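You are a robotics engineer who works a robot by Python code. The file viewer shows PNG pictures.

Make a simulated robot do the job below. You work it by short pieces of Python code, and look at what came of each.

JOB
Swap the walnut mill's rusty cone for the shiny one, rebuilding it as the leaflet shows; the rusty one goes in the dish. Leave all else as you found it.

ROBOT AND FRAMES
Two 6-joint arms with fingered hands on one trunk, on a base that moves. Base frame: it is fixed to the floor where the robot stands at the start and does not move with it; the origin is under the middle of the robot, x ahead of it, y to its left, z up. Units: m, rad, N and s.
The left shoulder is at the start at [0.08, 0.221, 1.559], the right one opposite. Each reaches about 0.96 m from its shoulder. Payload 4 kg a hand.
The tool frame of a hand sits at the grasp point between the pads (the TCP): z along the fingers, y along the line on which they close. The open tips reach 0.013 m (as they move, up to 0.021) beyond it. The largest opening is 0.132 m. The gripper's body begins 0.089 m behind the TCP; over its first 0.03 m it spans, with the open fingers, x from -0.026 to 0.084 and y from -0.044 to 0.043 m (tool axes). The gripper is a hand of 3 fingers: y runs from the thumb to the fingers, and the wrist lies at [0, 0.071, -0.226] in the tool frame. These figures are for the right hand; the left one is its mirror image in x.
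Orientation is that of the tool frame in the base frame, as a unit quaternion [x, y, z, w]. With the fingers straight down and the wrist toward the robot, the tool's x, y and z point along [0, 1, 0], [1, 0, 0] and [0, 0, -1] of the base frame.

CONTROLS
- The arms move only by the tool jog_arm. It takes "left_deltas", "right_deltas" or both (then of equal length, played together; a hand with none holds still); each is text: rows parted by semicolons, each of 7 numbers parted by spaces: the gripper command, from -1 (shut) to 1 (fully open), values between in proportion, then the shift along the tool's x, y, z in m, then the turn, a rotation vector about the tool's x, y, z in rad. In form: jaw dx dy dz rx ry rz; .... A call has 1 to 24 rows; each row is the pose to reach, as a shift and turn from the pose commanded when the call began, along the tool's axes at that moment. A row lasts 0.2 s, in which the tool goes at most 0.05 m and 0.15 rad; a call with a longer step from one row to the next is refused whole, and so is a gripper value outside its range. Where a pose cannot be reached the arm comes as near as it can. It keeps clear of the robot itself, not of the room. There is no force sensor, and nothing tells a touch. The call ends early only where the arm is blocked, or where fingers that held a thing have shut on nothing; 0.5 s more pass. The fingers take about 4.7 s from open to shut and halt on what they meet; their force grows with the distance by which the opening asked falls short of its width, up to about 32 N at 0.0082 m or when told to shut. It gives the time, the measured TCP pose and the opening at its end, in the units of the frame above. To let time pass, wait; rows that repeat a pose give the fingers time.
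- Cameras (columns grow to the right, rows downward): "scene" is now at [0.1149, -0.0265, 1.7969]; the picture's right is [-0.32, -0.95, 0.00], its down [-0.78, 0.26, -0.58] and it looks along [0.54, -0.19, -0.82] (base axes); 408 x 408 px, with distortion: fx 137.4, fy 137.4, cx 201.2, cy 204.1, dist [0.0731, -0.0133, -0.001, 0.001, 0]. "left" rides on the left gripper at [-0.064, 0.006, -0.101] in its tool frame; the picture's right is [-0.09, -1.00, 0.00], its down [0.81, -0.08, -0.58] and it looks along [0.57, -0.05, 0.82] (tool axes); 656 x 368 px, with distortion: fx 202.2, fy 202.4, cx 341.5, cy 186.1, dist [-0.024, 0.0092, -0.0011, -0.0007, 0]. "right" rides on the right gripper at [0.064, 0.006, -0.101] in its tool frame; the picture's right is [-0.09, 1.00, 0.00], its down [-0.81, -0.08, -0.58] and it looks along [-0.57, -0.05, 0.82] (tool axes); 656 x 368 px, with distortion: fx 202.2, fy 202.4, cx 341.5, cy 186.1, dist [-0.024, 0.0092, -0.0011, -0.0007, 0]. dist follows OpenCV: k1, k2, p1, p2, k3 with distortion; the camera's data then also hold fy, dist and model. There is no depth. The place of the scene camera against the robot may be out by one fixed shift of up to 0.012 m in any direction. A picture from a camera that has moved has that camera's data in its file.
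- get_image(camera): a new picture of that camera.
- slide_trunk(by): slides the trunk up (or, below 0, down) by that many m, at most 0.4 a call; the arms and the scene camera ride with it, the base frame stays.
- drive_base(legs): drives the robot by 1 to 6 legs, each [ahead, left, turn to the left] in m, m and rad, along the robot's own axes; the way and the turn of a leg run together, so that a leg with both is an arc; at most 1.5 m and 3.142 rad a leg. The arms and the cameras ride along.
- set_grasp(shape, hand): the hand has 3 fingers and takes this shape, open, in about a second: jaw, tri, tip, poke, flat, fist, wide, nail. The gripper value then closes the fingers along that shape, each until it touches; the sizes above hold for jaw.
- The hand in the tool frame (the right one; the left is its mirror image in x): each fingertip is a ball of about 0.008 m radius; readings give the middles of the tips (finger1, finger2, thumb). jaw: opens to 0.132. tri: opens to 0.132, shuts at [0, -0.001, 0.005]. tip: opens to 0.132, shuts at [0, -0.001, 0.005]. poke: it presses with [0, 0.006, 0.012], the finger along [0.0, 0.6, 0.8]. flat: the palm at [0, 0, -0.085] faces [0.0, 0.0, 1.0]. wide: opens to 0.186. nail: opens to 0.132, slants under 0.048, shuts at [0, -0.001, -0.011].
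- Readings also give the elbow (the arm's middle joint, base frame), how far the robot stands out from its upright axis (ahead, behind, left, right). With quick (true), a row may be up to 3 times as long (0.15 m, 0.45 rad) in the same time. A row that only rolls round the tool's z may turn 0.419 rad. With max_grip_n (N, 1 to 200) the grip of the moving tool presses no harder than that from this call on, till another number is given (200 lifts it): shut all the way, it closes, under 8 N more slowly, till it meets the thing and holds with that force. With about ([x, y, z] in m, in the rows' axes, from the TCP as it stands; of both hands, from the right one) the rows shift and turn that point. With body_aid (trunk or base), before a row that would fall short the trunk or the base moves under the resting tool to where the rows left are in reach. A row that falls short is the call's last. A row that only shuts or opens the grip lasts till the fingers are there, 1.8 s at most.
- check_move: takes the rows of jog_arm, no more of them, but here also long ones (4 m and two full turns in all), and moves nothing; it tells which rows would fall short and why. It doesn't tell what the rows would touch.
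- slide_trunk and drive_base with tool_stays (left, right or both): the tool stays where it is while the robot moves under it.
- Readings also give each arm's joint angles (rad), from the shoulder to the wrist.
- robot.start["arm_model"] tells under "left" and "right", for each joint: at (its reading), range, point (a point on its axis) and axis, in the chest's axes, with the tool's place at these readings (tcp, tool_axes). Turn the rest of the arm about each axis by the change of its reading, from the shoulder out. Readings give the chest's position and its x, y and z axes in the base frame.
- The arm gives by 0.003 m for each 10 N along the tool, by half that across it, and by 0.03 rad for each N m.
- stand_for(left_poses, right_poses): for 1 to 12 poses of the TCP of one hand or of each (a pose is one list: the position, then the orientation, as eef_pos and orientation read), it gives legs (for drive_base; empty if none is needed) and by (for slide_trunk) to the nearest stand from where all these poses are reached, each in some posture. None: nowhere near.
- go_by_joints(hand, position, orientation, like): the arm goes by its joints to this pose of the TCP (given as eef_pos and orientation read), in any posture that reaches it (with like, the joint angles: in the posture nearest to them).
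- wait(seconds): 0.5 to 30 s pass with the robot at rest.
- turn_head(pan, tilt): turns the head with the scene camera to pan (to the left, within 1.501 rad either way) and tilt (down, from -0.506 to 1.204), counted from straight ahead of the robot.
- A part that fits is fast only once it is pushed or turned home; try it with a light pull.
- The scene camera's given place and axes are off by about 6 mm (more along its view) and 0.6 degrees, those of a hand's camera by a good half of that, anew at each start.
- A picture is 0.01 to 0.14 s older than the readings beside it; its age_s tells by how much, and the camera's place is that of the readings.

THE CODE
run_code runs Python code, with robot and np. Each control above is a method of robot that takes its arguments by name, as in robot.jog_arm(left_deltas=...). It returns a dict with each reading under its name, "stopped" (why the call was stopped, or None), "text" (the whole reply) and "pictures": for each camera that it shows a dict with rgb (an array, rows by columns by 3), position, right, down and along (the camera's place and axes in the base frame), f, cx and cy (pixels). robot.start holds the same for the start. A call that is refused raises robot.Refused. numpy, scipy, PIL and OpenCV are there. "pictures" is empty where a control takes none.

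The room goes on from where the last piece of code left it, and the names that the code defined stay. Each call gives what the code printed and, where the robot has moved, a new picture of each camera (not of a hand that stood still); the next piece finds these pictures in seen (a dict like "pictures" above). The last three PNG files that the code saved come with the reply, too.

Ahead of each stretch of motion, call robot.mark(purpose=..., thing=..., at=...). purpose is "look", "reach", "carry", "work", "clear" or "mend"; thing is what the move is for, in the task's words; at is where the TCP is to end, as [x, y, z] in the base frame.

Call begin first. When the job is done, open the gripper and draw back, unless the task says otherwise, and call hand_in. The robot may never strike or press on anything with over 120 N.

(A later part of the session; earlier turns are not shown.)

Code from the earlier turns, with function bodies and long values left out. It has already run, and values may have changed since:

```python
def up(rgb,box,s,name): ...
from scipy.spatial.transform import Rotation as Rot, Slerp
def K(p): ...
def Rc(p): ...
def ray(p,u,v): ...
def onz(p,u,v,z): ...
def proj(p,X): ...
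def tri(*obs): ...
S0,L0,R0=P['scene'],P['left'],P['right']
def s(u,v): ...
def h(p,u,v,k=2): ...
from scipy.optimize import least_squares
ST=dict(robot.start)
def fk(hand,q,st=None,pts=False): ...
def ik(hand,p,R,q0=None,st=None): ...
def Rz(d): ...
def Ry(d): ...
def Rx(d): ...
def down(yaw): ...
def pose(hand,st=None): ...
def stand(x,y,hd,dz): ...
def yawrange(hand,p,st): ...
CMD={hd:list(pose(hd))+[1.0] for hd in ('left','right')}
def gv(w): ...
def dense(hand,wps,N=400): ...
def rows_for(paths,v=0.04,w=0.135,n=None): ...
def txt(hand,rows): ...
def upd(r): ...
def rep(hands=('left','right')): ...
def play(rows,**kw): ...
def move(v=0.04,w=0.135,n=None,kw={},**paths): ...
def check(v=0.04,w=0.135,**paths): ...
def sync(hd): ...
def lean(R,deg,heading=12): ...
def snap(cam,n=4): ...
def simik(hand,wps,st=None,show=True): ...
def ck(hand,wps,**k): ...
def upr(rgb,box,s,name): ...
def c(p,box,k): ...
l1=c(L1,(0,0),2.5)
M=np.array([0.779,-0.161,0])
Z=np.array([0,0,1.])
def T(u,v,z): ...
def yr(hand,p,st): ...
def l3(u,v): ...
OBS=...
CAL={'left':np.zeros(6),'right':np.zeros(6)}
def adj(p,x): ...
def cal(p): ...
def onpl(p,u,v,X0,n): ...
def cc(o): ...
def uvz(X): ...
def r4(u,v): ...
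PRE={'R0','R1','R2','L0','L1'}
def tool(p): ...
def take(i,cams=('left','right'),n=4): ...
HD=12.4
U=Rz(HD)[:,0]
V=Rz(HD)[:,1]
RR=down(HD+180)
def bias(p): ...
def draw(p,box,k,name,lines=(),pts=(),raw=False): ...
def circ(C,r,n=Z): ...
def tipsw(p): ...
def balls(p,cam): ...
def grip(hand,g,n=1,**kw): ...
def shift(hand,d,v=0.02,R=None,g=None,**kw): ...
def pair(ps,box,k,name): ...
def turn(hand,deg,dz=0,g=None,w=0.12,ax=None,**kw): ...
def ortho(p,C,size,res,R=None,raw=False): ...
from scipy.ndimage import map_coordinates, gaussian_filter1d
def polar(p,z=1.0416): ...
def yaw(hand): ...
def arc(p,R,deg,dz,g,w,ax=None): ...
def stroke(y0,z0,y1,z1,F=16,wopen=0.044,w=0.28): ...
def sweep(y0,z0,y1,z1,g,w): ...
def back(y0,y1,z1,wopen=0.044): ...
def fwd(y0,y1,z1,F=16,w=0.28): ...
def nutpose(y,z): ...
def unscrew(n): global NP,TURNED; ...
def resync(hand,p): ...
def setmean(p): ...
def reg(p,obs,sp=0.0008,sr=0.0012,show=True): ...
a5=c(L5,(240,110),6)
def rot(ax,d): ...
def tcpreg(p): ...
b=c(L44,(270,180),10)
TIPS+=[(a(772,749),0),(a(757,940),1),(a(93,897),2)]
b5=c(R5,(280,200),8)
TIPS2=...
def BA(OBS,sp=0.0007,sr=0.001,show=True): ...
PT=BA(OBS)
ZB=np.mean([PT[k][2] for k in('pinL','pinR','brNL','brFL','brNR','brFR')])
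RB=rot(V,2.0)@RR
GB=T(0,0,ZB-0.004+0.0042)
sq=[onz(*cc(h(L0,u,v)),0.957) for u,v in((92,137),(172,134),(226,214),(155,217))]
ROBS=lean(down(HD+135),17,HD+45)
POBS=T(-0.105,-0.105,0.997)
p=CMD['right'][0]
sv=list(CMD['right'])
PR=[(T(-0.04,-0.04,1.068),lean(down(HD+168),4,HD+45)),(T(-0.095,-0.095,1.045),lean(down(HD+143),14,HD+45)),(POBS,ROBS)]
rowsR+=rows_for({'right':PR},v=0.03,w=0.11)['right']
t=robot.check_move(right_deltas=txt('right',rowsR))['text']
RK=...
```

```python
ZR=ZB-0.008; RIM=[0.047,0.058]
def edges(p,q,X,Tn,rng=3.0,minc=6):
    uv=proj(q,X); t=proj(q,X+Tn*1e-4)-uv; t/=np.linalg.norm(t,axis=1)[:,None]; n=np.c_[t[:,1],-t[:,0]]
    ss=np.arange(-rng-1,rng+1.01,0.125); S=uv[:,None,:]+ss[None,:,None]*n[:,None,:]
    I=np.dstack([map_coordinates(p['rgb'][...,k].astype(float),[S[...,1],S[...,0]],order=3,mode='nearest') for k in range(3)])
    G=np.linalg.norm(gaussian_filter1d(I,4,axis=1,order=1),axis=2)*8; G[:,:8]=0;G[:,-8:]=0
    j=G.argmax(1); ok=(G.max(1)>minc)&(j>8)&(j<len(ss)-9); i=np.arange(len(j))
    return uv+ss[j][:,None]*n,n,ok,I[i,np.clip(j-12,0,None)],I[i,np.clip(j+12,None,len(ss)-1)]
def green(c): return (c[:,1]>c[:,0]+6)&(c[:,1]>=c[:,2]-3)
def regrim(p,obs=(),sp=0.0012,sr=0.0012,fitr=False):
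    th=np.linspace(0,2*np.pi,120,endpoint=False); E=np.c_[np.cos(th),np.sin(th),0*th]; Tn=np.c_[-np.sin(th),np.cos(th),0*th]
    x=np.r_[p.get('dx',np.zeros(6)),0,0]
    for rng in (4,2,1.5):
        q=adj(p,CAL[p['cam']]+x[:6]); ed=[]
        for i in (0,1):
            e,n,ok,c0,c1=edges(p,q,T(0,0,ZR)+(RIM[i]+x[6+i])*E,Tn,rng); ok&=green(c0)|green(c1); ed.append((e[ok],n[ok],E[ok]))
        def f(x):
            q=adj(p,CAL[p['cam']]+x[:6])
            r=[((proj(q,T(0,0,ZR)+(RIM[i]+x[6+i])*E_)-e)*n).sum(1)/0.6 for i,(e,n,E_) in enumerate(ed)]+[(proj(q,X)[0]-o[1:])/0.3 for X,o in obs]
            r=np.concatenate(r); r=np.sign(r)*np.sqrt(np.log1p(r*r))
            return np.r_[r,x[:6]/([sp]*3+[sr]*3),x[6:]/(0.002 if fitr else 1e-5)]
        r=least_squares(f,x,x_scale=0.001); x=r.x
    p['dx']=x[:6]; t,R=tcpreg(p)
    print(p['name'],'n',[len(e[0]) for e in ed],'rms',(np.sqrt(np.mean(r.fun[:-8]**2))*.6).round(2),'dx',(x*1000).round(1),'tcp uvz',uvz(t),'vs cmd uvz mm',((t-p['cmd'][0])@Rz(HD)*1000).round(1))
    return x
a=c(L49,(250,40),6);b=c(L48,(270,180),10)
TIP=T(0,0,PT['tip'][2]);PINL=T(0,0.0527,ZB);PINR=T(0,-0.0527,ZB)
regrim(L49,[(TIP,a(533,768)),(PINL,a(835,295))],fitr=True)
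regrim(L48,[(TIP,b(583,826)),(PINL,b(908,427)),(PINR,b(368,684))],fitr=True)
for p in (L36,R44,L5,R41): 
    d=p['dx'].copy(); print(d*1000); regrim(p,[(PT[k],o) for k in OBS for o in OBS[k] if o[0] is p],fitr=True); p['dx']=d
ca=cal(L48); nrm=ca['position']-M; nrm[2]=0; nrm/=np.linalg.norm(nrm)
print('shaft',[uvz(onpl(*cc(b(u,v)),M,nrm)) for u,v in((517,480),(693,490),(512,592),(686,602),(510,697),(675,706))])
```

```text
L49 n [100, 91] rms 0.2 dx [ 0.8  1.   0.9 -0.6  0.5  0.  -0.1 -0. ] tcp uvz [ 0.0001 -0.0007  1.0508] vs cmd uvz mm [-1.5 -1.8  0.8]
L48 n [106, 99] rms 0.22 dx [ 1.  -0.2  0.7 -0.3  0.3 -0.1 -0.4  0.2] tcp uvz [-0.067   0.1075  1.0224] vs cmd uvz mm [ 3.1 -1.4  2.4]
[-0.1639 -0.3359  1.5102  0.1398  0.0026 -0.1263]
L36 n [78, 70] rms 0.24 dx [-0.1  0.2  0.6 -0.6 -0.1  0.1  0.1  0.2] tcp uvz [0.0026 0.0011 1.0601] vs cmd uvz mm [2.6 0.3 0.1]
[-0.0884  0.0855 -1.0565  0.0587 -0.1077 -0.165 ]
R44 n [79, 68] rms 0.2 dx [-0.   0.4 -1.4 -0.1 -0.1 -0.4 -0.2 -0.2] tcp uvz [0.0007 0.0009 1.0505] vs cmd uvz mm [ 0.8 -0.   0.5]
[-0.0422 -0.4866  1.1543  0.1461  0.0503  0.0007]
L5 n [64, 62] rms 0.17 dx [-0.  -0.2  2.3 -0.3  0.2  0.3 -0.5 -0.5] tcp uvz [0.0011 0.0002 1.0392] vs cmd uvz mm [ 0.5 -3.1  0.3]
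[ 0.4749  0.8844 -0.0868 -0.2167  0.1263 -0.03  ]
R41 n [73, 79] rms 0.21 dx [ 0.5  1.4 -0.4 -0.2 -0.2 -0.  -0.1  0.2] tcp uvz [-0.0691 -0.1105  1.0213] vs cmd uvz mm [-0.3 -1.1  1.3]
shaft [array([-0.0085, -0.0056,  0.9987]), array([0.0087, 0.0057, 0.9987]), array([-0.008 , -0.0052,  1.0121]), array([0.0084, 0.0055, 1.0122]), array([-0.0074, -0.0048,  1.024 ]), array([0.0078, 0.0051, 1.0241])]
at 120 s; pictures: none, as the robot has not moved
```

```python
def adopt(p): CMD[p['cam']][0],CMD[p['cam']][1]=tcpreg(p)
adopt(L49)
GK=T(0,0,1.0055)-0.002*RK[:,1]
move(left=[(GK,RK,gv(0.034))],v=0.016); take(50); regrim(L50)
robot.mark(purpose='work',thing='rusty cone',at=(GK+0.115*Z).tolist())
grip('left',-1,max_grip_n=14); take(51); regrim(L51)
shift('left',0.02*Z,v=0.005); print(ST['left_fingertips']); take(52); regrim(L52)
pair([L50,L51,L52],(290,100,390,230),5,'a.png');pair([R50,R51,R52],(300,240,410,340),5,'b.png')
```

```text
left pos [ 0.7782 -0.1586  1.0043] err mm [ 0.2  1.9 -1.2] rot err deg [-0.21  0.09  0.08] w 0.0328 q [-0.621, 0.246, 0.0, 1.513, -0.637, -1.473, -1.99]
t 120.8 chest [0.2648, -0.2605, 1.5597]
L50 tcp [ 0.7784 -0.1575  1.0047] uvz [0.0028 0.0039 1.0047] vs cmd mm [ 0.4  3.  -0.8] deg [-0.31  0.1   0.13]
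R50 tcp [ 0.6965 -0.2892  0.9953] uvz [-0.1055 -0.1071  0.9953] vs cmd mm [-0.  -2.2 -1.7] deg [-0.19 -0.28  0.16]
L50 n [87, 87] rms 0.18 dx [-0.3  1.   0.8 -0.5  0.   0.  -0.   0. ] tcp uvz [0.0033 0.0026 1.0047] vs cmd uvz mm [ 1.7  1.6 -0.8]
left pos [ 0.7783 -0.159   1.0038] err mm [ 0.3  1.5 -1.7] rot err deg [-0.21  0.09 -0.03] w 0.0112 q [-0.623, 0.246, 0.0, 1.511, -0.637, -1.471, -1.988]
t 122.9 chest [0.2655, -0.26, 1.5587]
tips [[-0.012, 0.0141, 0.0049], [0.0117, 0.0141, 0.0044], [-0.0008, -0.0119, 0.0028]]
L51 tcp [ 0.7786 -0.1579  1.0043] uvz [0.0029 0.0035 1.0043] vs cmd mm [ 0.6  2.6 -1.2] deg [-0.33  0.09  0.09]
R51 tcp [ 0.6965 -0.2893  0.9953] uvz [-0.1055 -0.1072  0.9953] vs cmd mm [-0.  -2.3 -1.7] deg [-0.19 -0.27  0.16]
L51 n [88, 82] rms 0.2 dx [-0.4  1.   1.  -0.8  0.1  0.1 -0.   0. ] tcp uvz [0.0034 0.0021 1.0041] vs cmd uvz mm [ 1.8  1.  -1.4]
left pos [ 0.7772 -0.1578  1.0258] err mm [-0.8  2.7  0.3] rot err deg [-0.26 -0.02  0.08] w 0.0112 q [-0.621, 0.251, 0.0, 1.569, -0.634, -1.52, -2.025]
t 124.2 chest [0.2657, -0.26, 1.5587]
[[-0.012, 0.0141, 0.0049], [0.0117, 0.0141, 0.0044], [-0.0008, -0.0119, 0.0028]]
L52 tcp [ 0.7778 -0.1588  1.0264] uvz [0.0019 0.0028 1.0264] vs cmd mm [-0.1  1.8  0.9] deg [-0.28  0.11  0.05]
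R52 tcp [ 0.6965 -0.2893  0.9953] uvz [-0.1055 -0.1072  0.9953] vs cmd mm [-0.1 -2.3 -1.7] deg [-0.19 -0.27  0.16]
L52 n [78, 85] rms 0.18 dx [ 0.9  0.6  1.4 -0.7  0.2  0.1 -0.   0. ] tcp uvz [0.0034 0.0023 1.0257] vs cmd uvz mm [1.7 1.3 0.2]
at 124 s; pictures: scene, left, a.png, b.png
```

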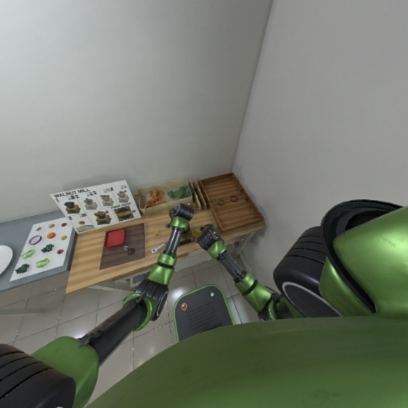

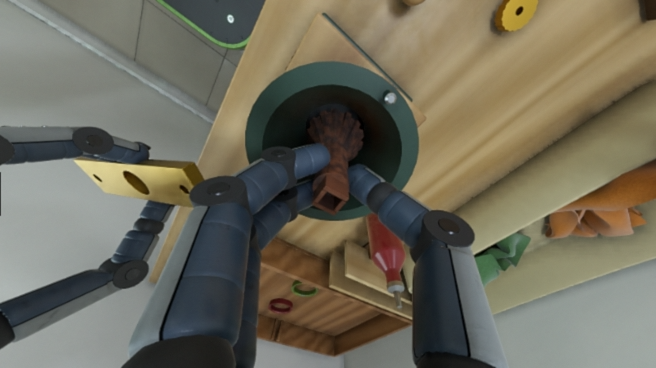

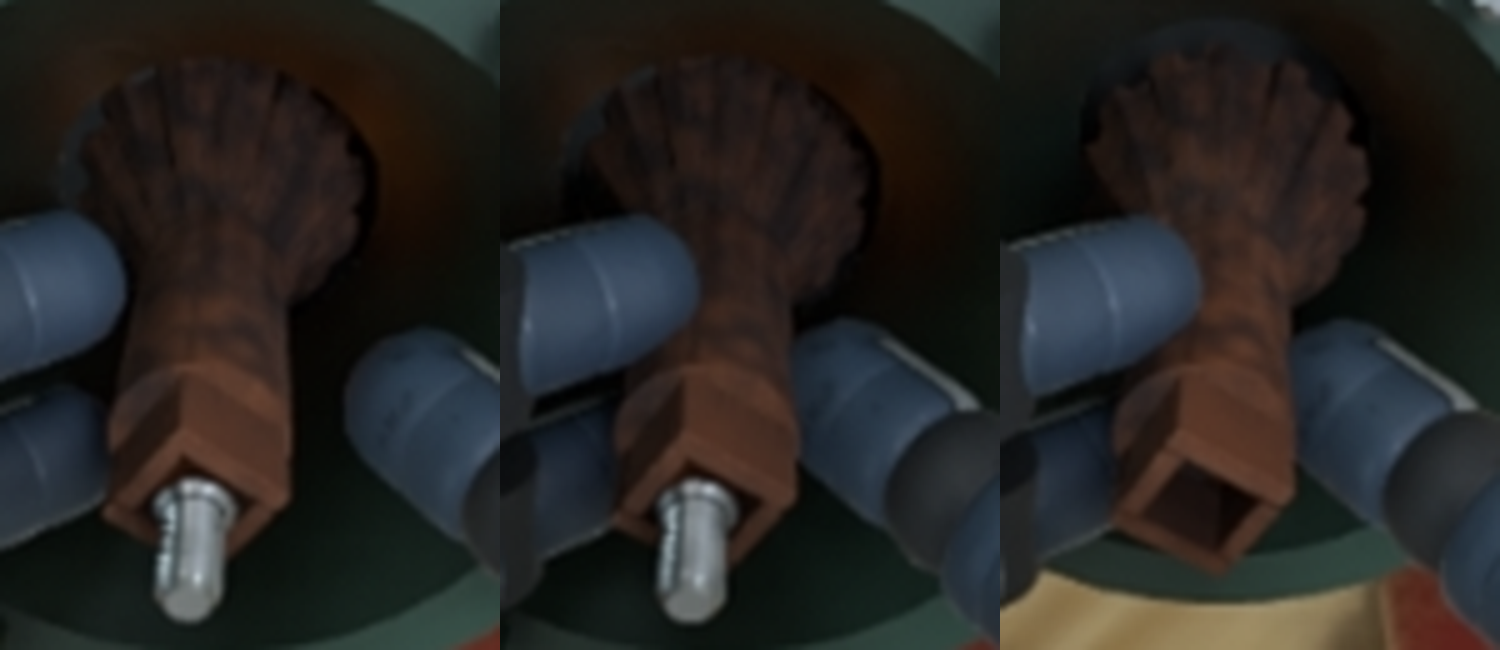

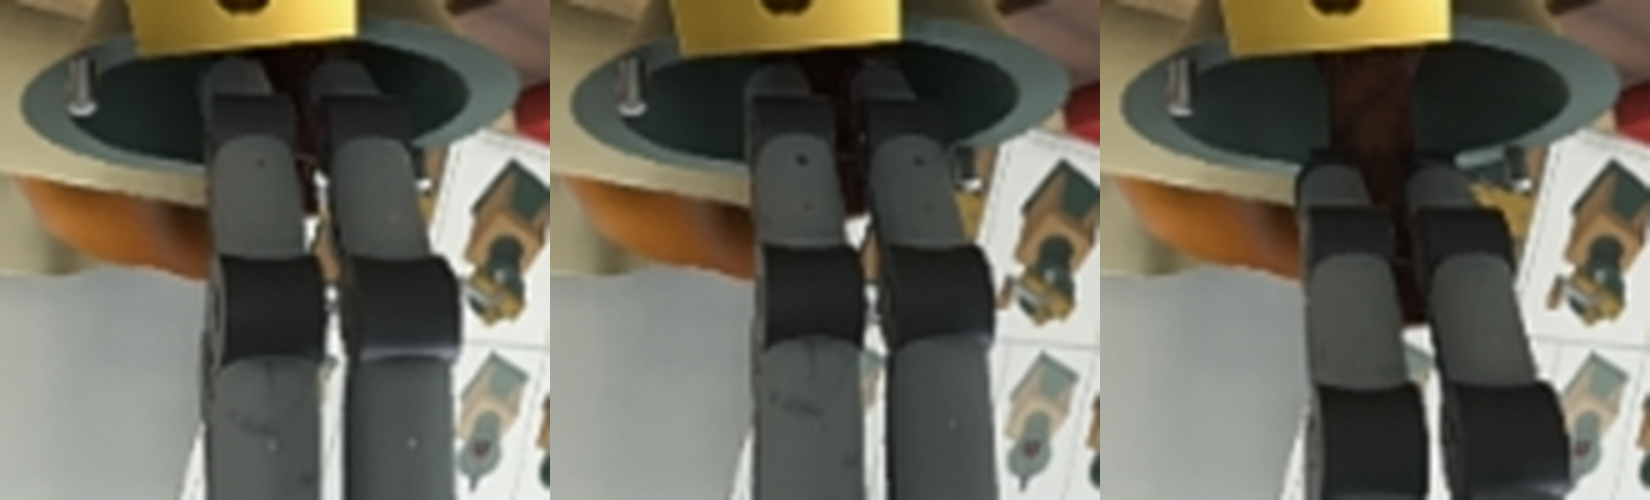

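```python
print(ck('left',[(CMD['left'][0]+0.095*Z,None)]))
shift('left',0.087*Z,v=0.012); take(53); regrim(L53)
print('dish',[onz(*cc(l1(u,v)),0.89) for u,v in((535,145),(815,185),(800,372),(600,350))])
r47=c(R47,(270,35),4)
print([tri(cc(l1(*x)),cc(r47(*y))) for x,y in(((538,150),(228,1050)),((812,190),(235,1138)),((797,368),(55,1146)),((603,348),(16,1062)))])
DISH=np.array([0.812,0.283,0.945]); RDH=down(-112)
PL=[(T(0.005,0.02,1.125),down(-133)),(T(0.06,0.2,1.12),down(-122)),(DISH+[-0.005,-0.04,0.11],down(-114)),(DISH+[0,0,0.025],RDH)]
a=ck('left',PL+[(DISH-0.005*Z,RDH)]);print(a)
pair([L53],(280,60,400,230),7,'a.png');pair([R53],(300,240,410,350),10,'b.png')
```

```text
(3, 'every row is in reach')
left pos [ 0.7781 -0.1593  1.1121] err mm [ 0.1  1.2 -0.4] rot err deg [-0.15 -0.06  0.08] w 0.0113 q [-0.625, 0.311, 0.0, 1.745, -0.642, -1.71, -2.164]
t 126.3 chest [0.2659, -0.26, 1.5587]
L53 tcp [ 0.7791 -0.1602  1.1121] uvz [0.0028 0.0012 1.1121] vs cmd mm [ 1.1  0.3 -0.4] deg [-0.33  0.02 -0.01]
R53 tcp [ 0.6966 -0.2894  0.9952] uvz [-0.1055 -0.1073  0.9952] vs cmd mm [ 0.  -2.4 -1.8] deg [-0.19 -0.27  0.16]
L53 n [93, 97] rms 0.18 dx [ 0.9  0.9 -0.8 -0.3  0.2  0.1 -0.   0. ] tcp uvz [0.0037 0.0015 1.1133] vs cmd uvz mm [2.  0.4 0.8]
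dish [array([0.7616, 0.2255, 0.89  ]), array([0.7413, 0.3451, 0.89  ]), array([0.8583, 0.3632, 0.89  ]), array([0.8795, 0.2407, 0.89  ])]
[(array([0.7566, 0.2291, 0.8964]), [0.0027, 0.0027]), (array([0.7407, 0.3439, 0.8942]), [0.001, 0.001]), (array([0.853 , 0.3604, 0.8934]), [0.0007, 0.0007]), (array([0.8696, 0.2455, 0.8971]), [0.0001, 0.0001])]
(14, 'every row is in reach')
at 126 s; pictures: scene, left, a.png, b.png
```

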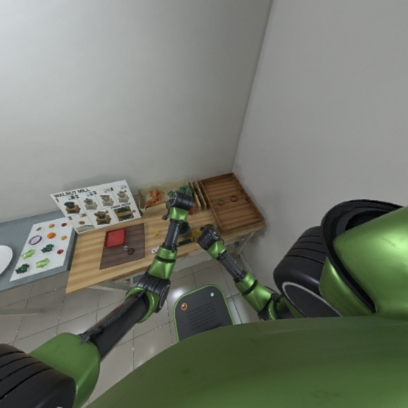

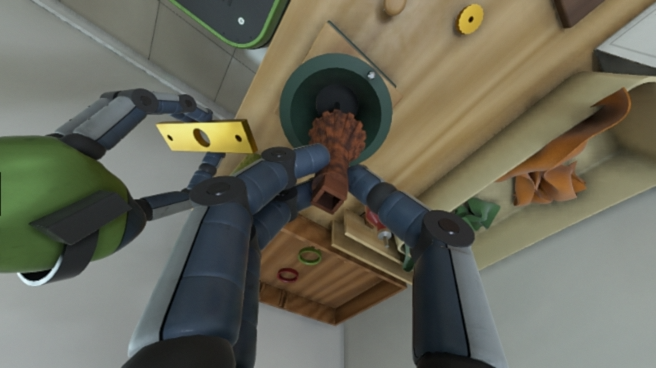

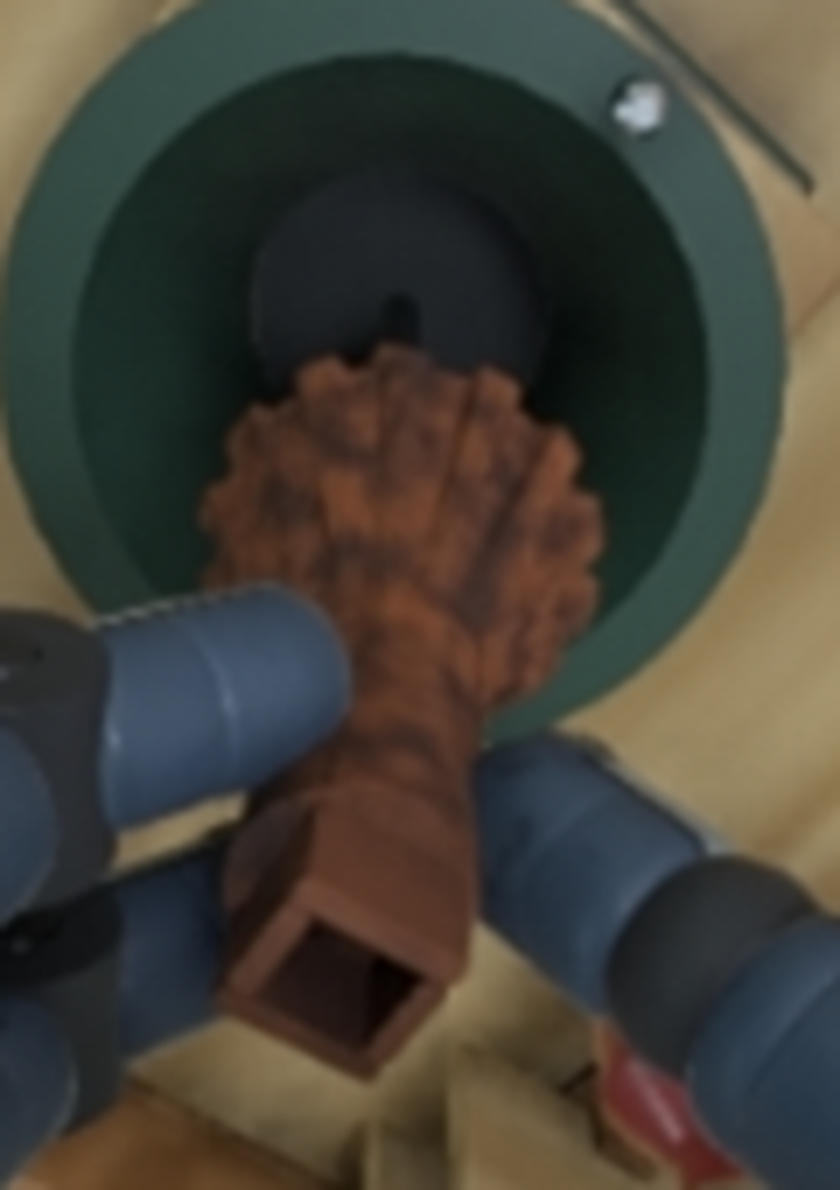

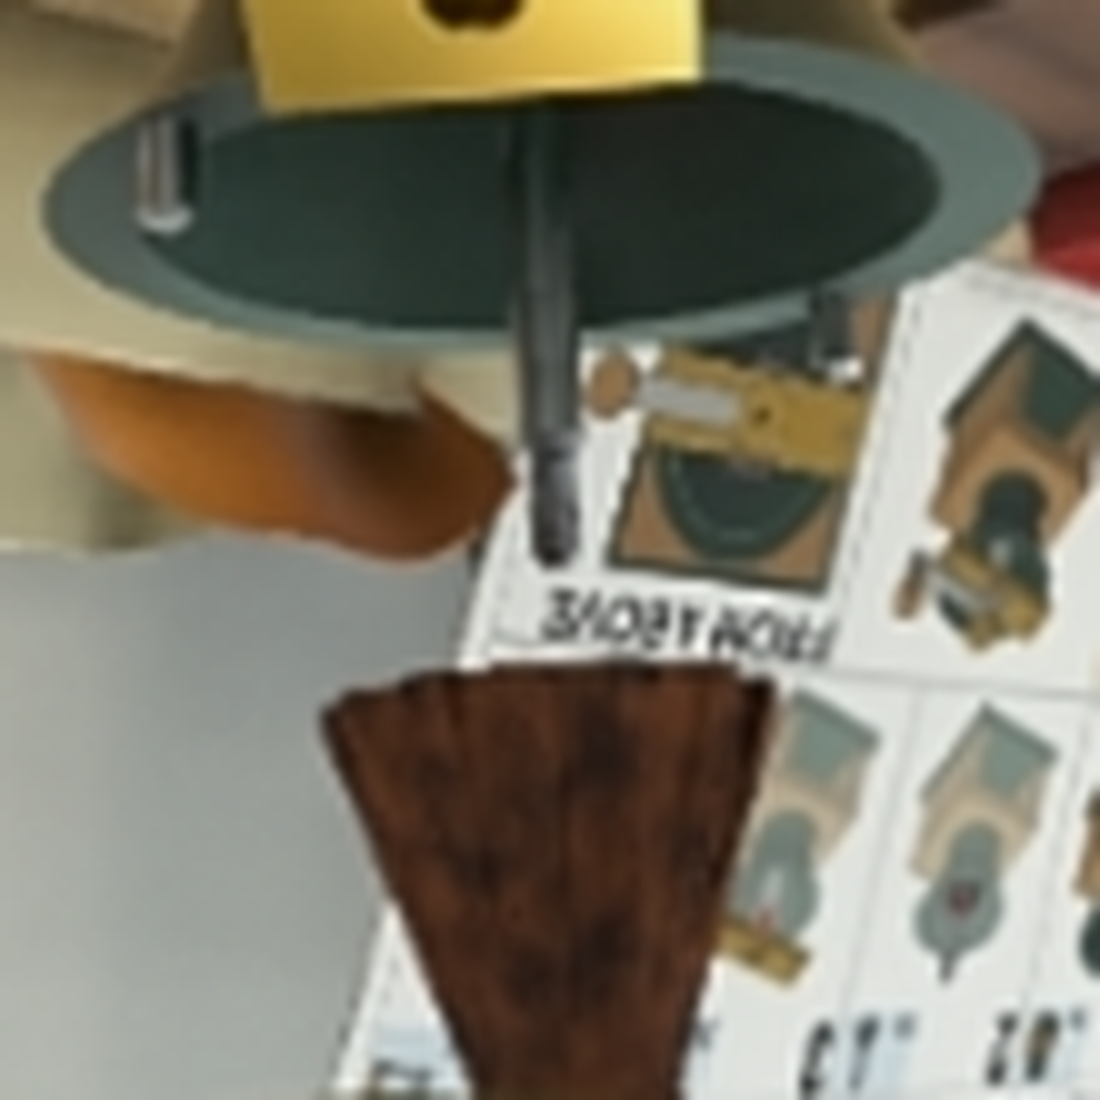

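```python
b=c(R53,(300,240),10); regrim(R53,[(TIP,b(555,563)),(PINR,b(164,220)),(PINL,b(838,368))])
ca=cal(R53); NR=ca['position']-M; NR[2]=0; NR/=np.linalg.norm(NR)
e=[onpl(*cc(b(u,v)),M,NR) for u,v in((320,713),(781,681))];print([uvz(x) for x in e],np.linalg.norm(e[0]-e[1]),uvz(np.mean(e,0)))
DISH=np.array([0.807,0.292,0.939])
robot.mark(purpose='carry',thing='rusty cone',at=DISH.tolist())
PL=[(T(0.008,0.025,1.12),down(-133)),(T(0.06,0.2,1.11),down(-122)),(DISH+[-0.005,-0.04,0.11],down(-114)),(DISH+[0,0,0.022],RDH)]
a=ck('left',PL+[(DISH-0.005*Z,RDH)]);print(a)
if 'every' in a[1]:
    move(left=PL); take(54)
    draw(L54,(150,0,550,280),3.5,'a.png',[circ([DISH[0],DISH[1],0.875],0.025)])
```

```text
R53 n [97, 82] rms 0.25 dx [ 0.2  1.9 -1.1 -0.5 -0.1 -0.3 -0.   0. ] tcp uvz [-0.1053 -0.107   0.9974] vs cmd uvz mm [-0.3 -2.   0.4]
[array([ 0.0177, -0.0184,  1.0502]), array([-0.0156,  0.0163,  1.0487])] 0.048046347982183844 [ 0.001  -0.0011  1.0494]
(14, 'every row is in reach')
left pos [0.809  0.2957 0.9603] err mm [ 2.   3.7 -0.7] rot err deg [-0.2   0.16 -0.15] w 0.0113 q [0.253, 0.499, 0.0, 1.009, -0.515, -1.005, -2.271]
t 129.8 chest [0.2668, -0.2564, 1.5583]
L54 tcp [0.8096 0.2947 0.9611] uvz [0.1303 0.4389 0.9611] vs cmd mm [2.6 2.7 0.1] deg [-0.2   0.11 -0.08]
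R54 tcp [ 0.6955 -0.2882  0.9956] uvz [-0.1062 -0.1059  0.9956] vs cmd mm [-1.  -1.1 -1.4] deg [-0.21 -0.16  0.24]
at 130 s; pictures: scene, left, a.png
```

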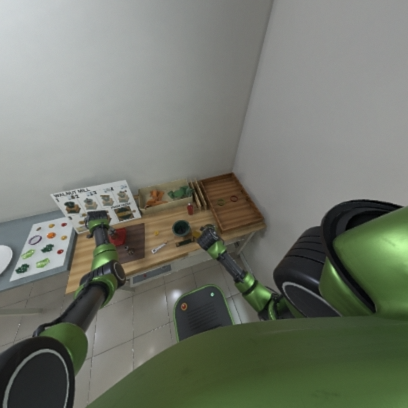

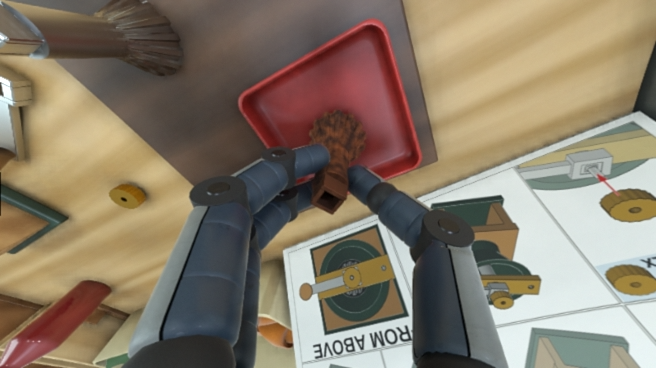

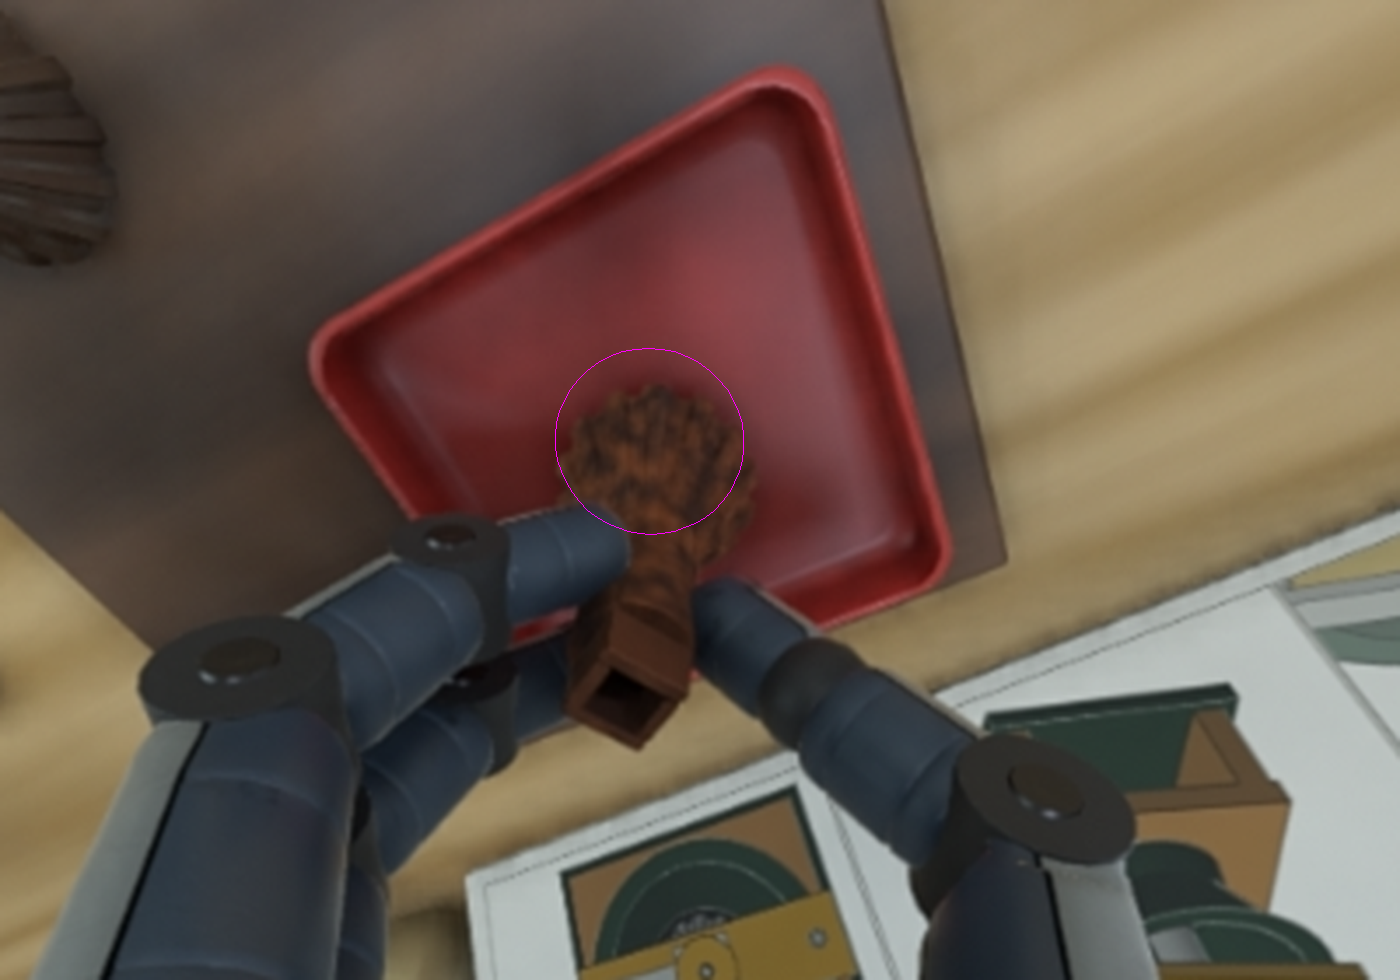

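```python
shift('left',[0,0,0.9375-CMD['left'][0][2]],v=0.006); take(55,('left',))
robot.mark(purpose='clear',thing='rusty cone',at=(CMD['left'][0]+[0,0,0.05]).tolist())
grip('left',gv(0.042)); take(56,('left',))
CONE=np.array([0.7035,0.1788,0.957])
p=CMD['left'][0]
PL=[(p+0.05*Z,down(-114)),((p+CONE)/2*[1,1,0]+1.005*Z,down(-124)),(CONE+0.033*Z-0.002*RK[:,1]-[0.001,0.002,0],RK)]
a=ck('left',PL);print(a)
robot.mark(purpose='reach',thing='shiny cone',at=(CONE-0.02*Z).tolist())
if 'every' in a[1]:
    move(left=PL,v=0.025); take(57)
    pair([L54,L55,L56],(290,100,390,230),5,'a.png')
    draw(L57,(270,70,410,210),8,'b.png',balls(L57,L57)+[circ([CONE[0],CONE[1],0.872],0.024)],[CONE])
```

```text
left pos [0.8085 0.2953 0.938 ] err mm [1.5 3.3 0.5] rot err deg [-0.11  0.02 -0.01] w 0.0114 q [0.255, 0.517, 0.0, 0.916, -0.539, -0.935, -2.224]
t 131.0 chest [0.2663, -0.2567, 1.5585]
L55 tcp [0.8085 0.2951 0.939 ] uvz [0.1293 0.4395 0.939 ] vs cmd mm [1.5 3.1 1.5] deg [-0.23 -0.01 -0.08]
left pos [0.8082 0.2948 0.9355] err mm [ 1.2  2.8 -2. ] rot err deg [-0.09  0.13 -0.01] w 0.0429 q [0.253, 0.513, 0.0, 0.915, -0.541, -0.934, -2.218]
t 133.1 chest [0.2664, -0.2567, 1.5583]
tips [[-0.0119, 0.0285, 0.0053], [0.0119, 0.028, 0.0047], [-0.0002, -0.0309, 0.0036]]
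L56 tcp [0.8084 0.2943 0.9363] uvz [0.1291 0.4387 0.9363] vs cmd mm [ 1.4  2.3 -1.2] deg [-0.25  0.1  -0.09]
(6, 'every row is in reach')
left pos [0.7061 0.1775 0.9901] err mm [ 2.2 -0.7  0.1] rot err deg [ 0.19  0.17 -0.03] w 0.0432 q [0.171, 0.035, 0.0, 1.738, -0.274, -1.126, -2.721]
t 135.5 chest [0.2646, -0.2583, 1.5586]
L57 tcp [0.7065 0.1777 0.9905] uvz [0.0046 0.3467 0.9905] vs cmd mm [ 2.6 -0.5  0.5] deg [ 0.11  0.2  -0.  ]
R57 tcp [ 0.6958 -0.2885  0.9954] uvz [-0.106  -0.1063  0.9954] vs cmd mm [-0.7 -1.5 -1.6] deg [-0.2  -0.14  0.25]
at 135 s; pictures: scene, left, a.png, b.png
```

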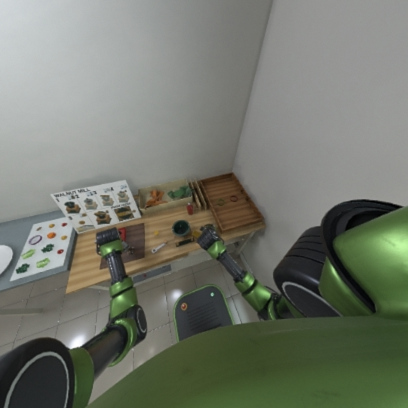

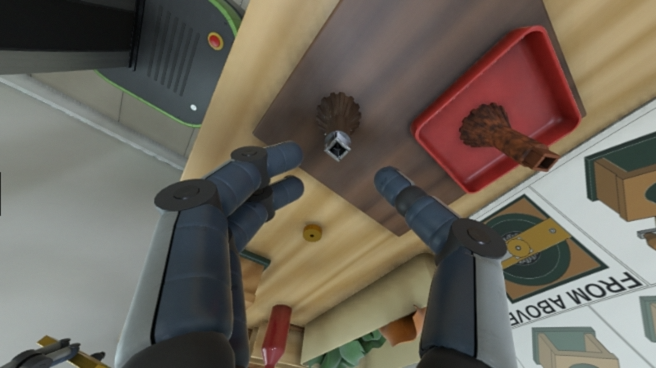

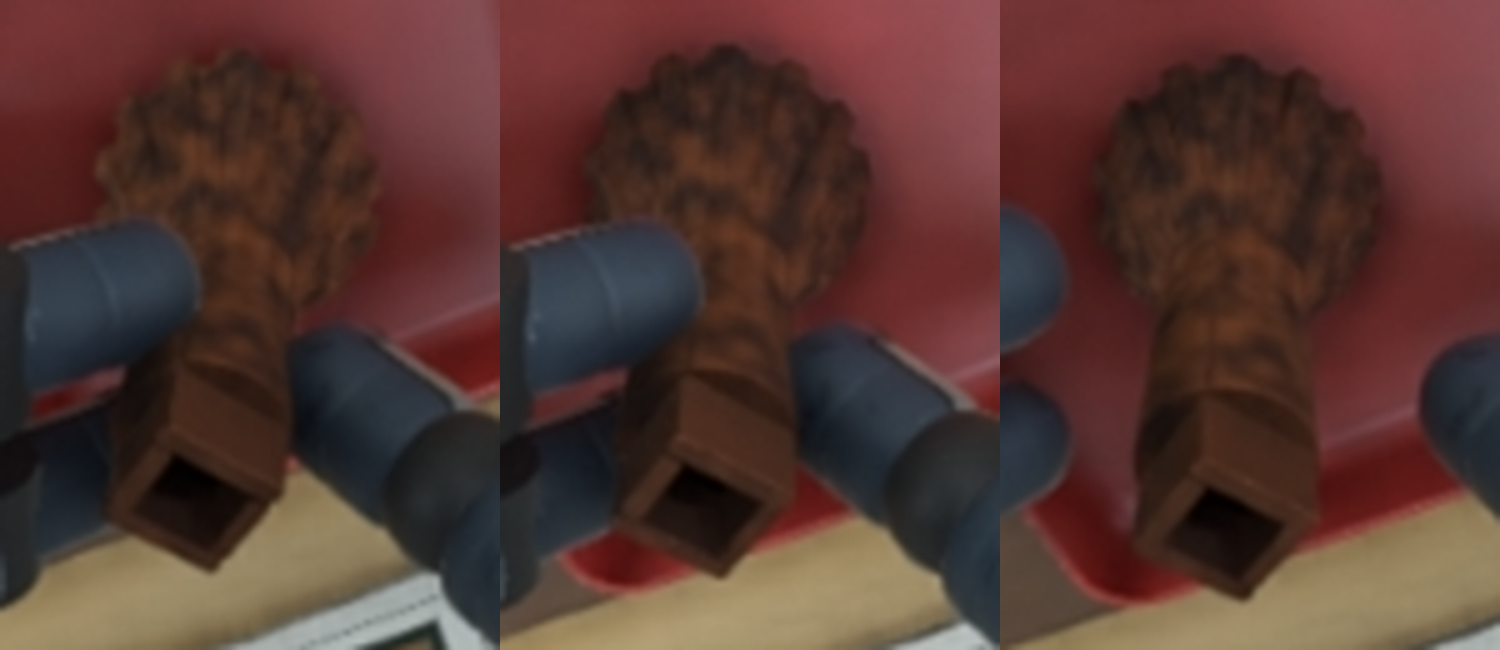

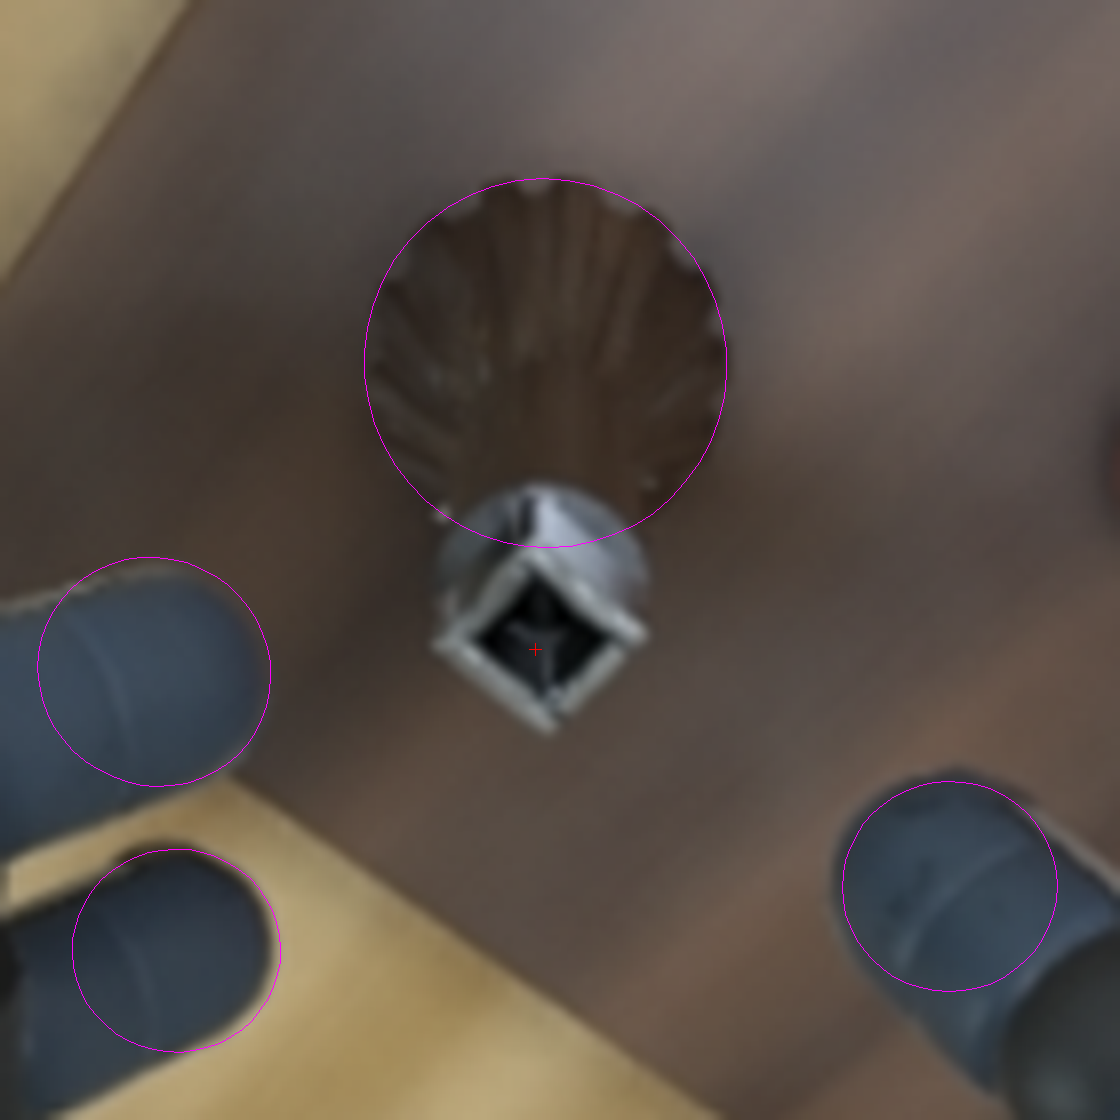

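```python
a=c(L57,(270,70),8)
sq=[onz(*cc(a(u,v)),0.9557) for u,v in((430,645),(528,545),(653,634),(551,738))]
print([ (round(np.linalg.norm(sq[i]-sq[i-1]),4),round(np.degrees(np.arctan2(*(sq[i]-sq[i-1])[1::-1]))%90,1)) for i in range(4)],np.mean(sq,0))
resync('left',L57); CMD['left'][1]=L57['tcp'][1]
move(left=[(np.r_[CONE[:2],0.9367]-0.0025*RK[:,1],RK,gv(0.032))],v=0.015); take(58,('left',))
def intool(p,X): return (X-p['tcp'][0])@p['tcp'][1]
def fromtool(p,x): return p['tcp'][0]+np.array(x)@p['tcp'][1].T
draw(L58,(280,90,400,230),8,'b.png',balls(L58,L58)+[circ(fromtool(L58,[0,0.0025,0.0645]),0.024),circ(fromtool(L58,[0,0.0025,-0.007]),0.0102)],[fromtool(L58,[0,0.0025,-0.019])])
```

```text
[(np.float64(0.0143), np.float64(9.2)), (np.float64(0.013), np.float64(6.6)), (np.float64(0.0138), np.float64(13.3)), (np.float64(0.0139), np.float64(8.9))] [0.7037 0.1792 0.9557]
left pos [0.7031 0.1818 0.9361] err mm [-2.2  1.2 -0.6] rot err deg [-0.09 -0.21 -0.03] w 0.0331 q [0.185, 0.031, 0.0, 1.583, -0.286, -0.967, -2.684]
t 136.7 chest [0.2645, -0.2583, 1.5586]
L58 tcp [0.7049 0.1819 0.9363] uvz [0.0039 0.3512 0.9363] vs cmd mm [-0.4  1.4 -0.4] deg [-0.11 -0.15  0.05]
at 137 s; pictures: scene, left, b.png
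```

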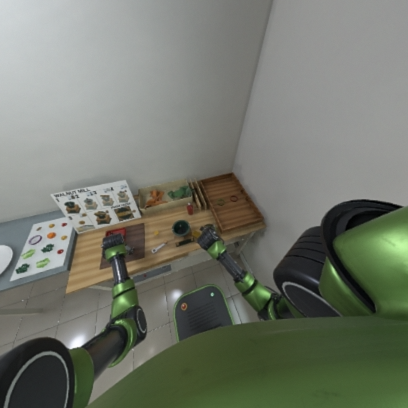

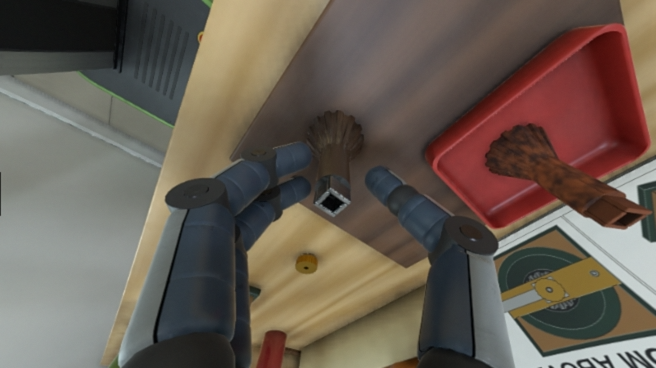

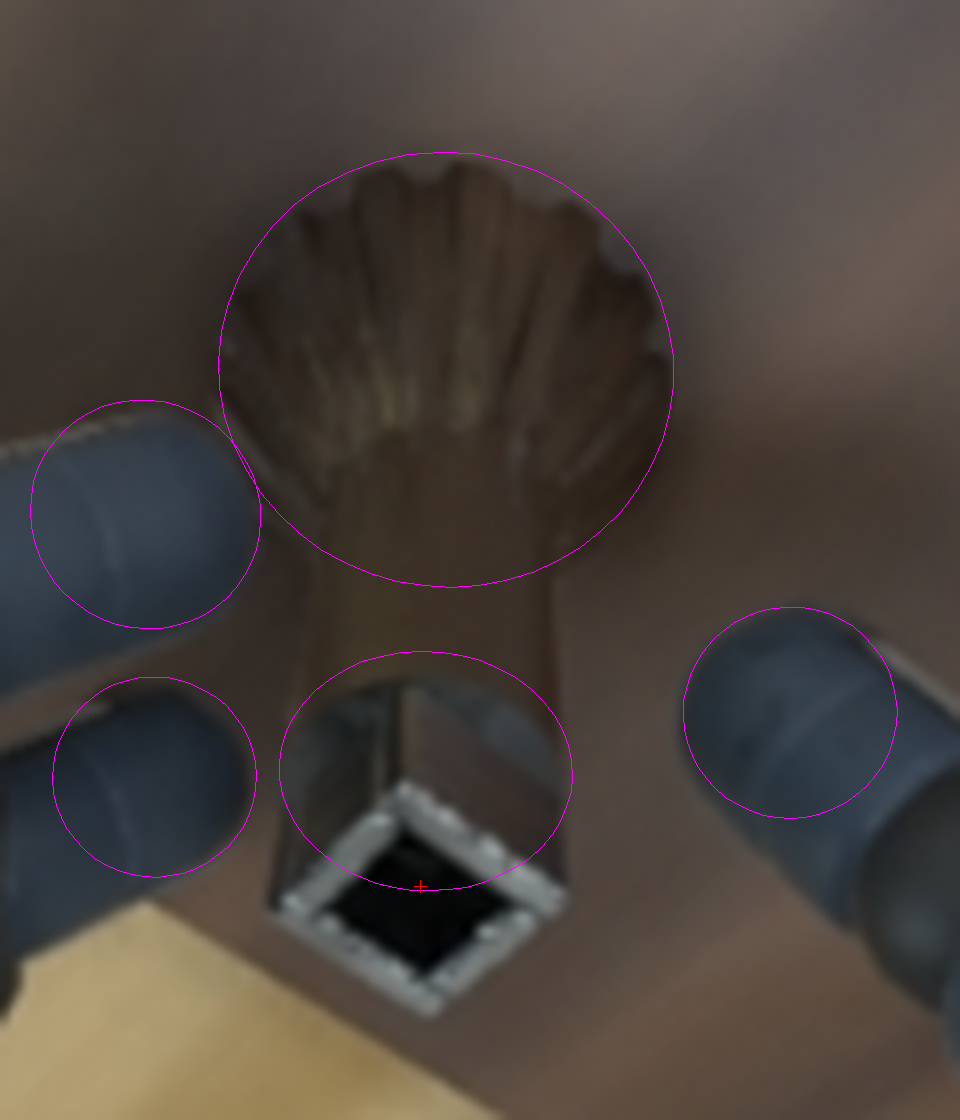

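```python
grip('left',-1,max_grip_n=14); take(59,('left',))
RK2=down(-131.5); PK=T(0,0,1.112)-0.0025*RK2[:,1]
robot.mark(purpose='carry',thing='shiny cone',at=T(0,0,1.005).tolist())
p=CMD['left'][0]
PL=[(p+0.03*Z,RK),(T(0,0.25,1.08),down(-133)),(T(0,0.1,1.128),RK2),(PK+0.014*Z,RK2)]
a=ck('left',PL+[(PK,RK2)]);print(a)
if 'every' in a[1]:
    rows=rows_for({'left':PL},v=0.033); rows['left']+=[(PK+0.007*Z,RK2,-1),(PK,RK2,-1)]
    play(rows); print(ST['left_fingertips']); take(60); regrim(L60)
    pair([L59,L60],(285,90,385,230),8,'a.png');pair([R60],(300,240,410,355),10,'b.png')
```

```text
left pos [0.7033 0.1817 0.9348] err mm [-2.   1.1 -1.9] rot err deg [-0.09 -0.21 -0.03] w 0.0104 q [0.185, 0.031, 0.0, 1.581, -0.286, -0.965, -2.684]
t 138.1 chest [0.2646, -0.2581, 1.5586]
tips [[-0.0119, 0.0118, 0.0053], [0.0111, 0.0145, 0.0056], [-0.0002, -0.0134, 0.0036]]
L59 tcp [0.7039 0.1819 0.9363] uvz [0.0029 0.3514 0.9363] vs cmd mm [-1.3  1.3 -0.4] deg [-0.11 -0.07 -0.01]
(12, 'every row is in reach')
left pos [ 0.7753 -0.1561  1.1133] err mm [-2.9  4.   1.3] rot err deg [-0.3  -0.13  0.03] w 0.0088 q [-0.625, 0.312, 0.0, 1.747, -0.663, -1.747, -2.122]
t 142.4 chest [0.2669, -0.2598, 1.5594]
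[[-0.0123, 0.0109, 0.0055], [0.0111, 0.0145, 0.0056], [-0.0002, -0.0122, 0.004]]
L60 tcp [ 0.7758 -0.1566  1.1138] uvz [0.0004 0.0054 1.1138] vs cmd mm [-2.4  3.5  1.8] deg [-0.39  0.11  0.12]
R60 tcp [ 0.6972 -0.2879  0.9965] uvz [-0.1046 -0.106   0.9965] vs cmd mm [ 0.6 -0.9 -0.5] deg [-0.24 -0.23  0.21]
L60 n [90, 90] rms 0.16 dx [ 0.1  1.3  0.3 -0.4  0.   0.  -0.   0. ] tcp uvz [0.0013 0.0045 1.1143] vs cmd uvz mm [-0.7  3.   2.3]
at 142 s; pictures: scene, left, a.png, b.png
```

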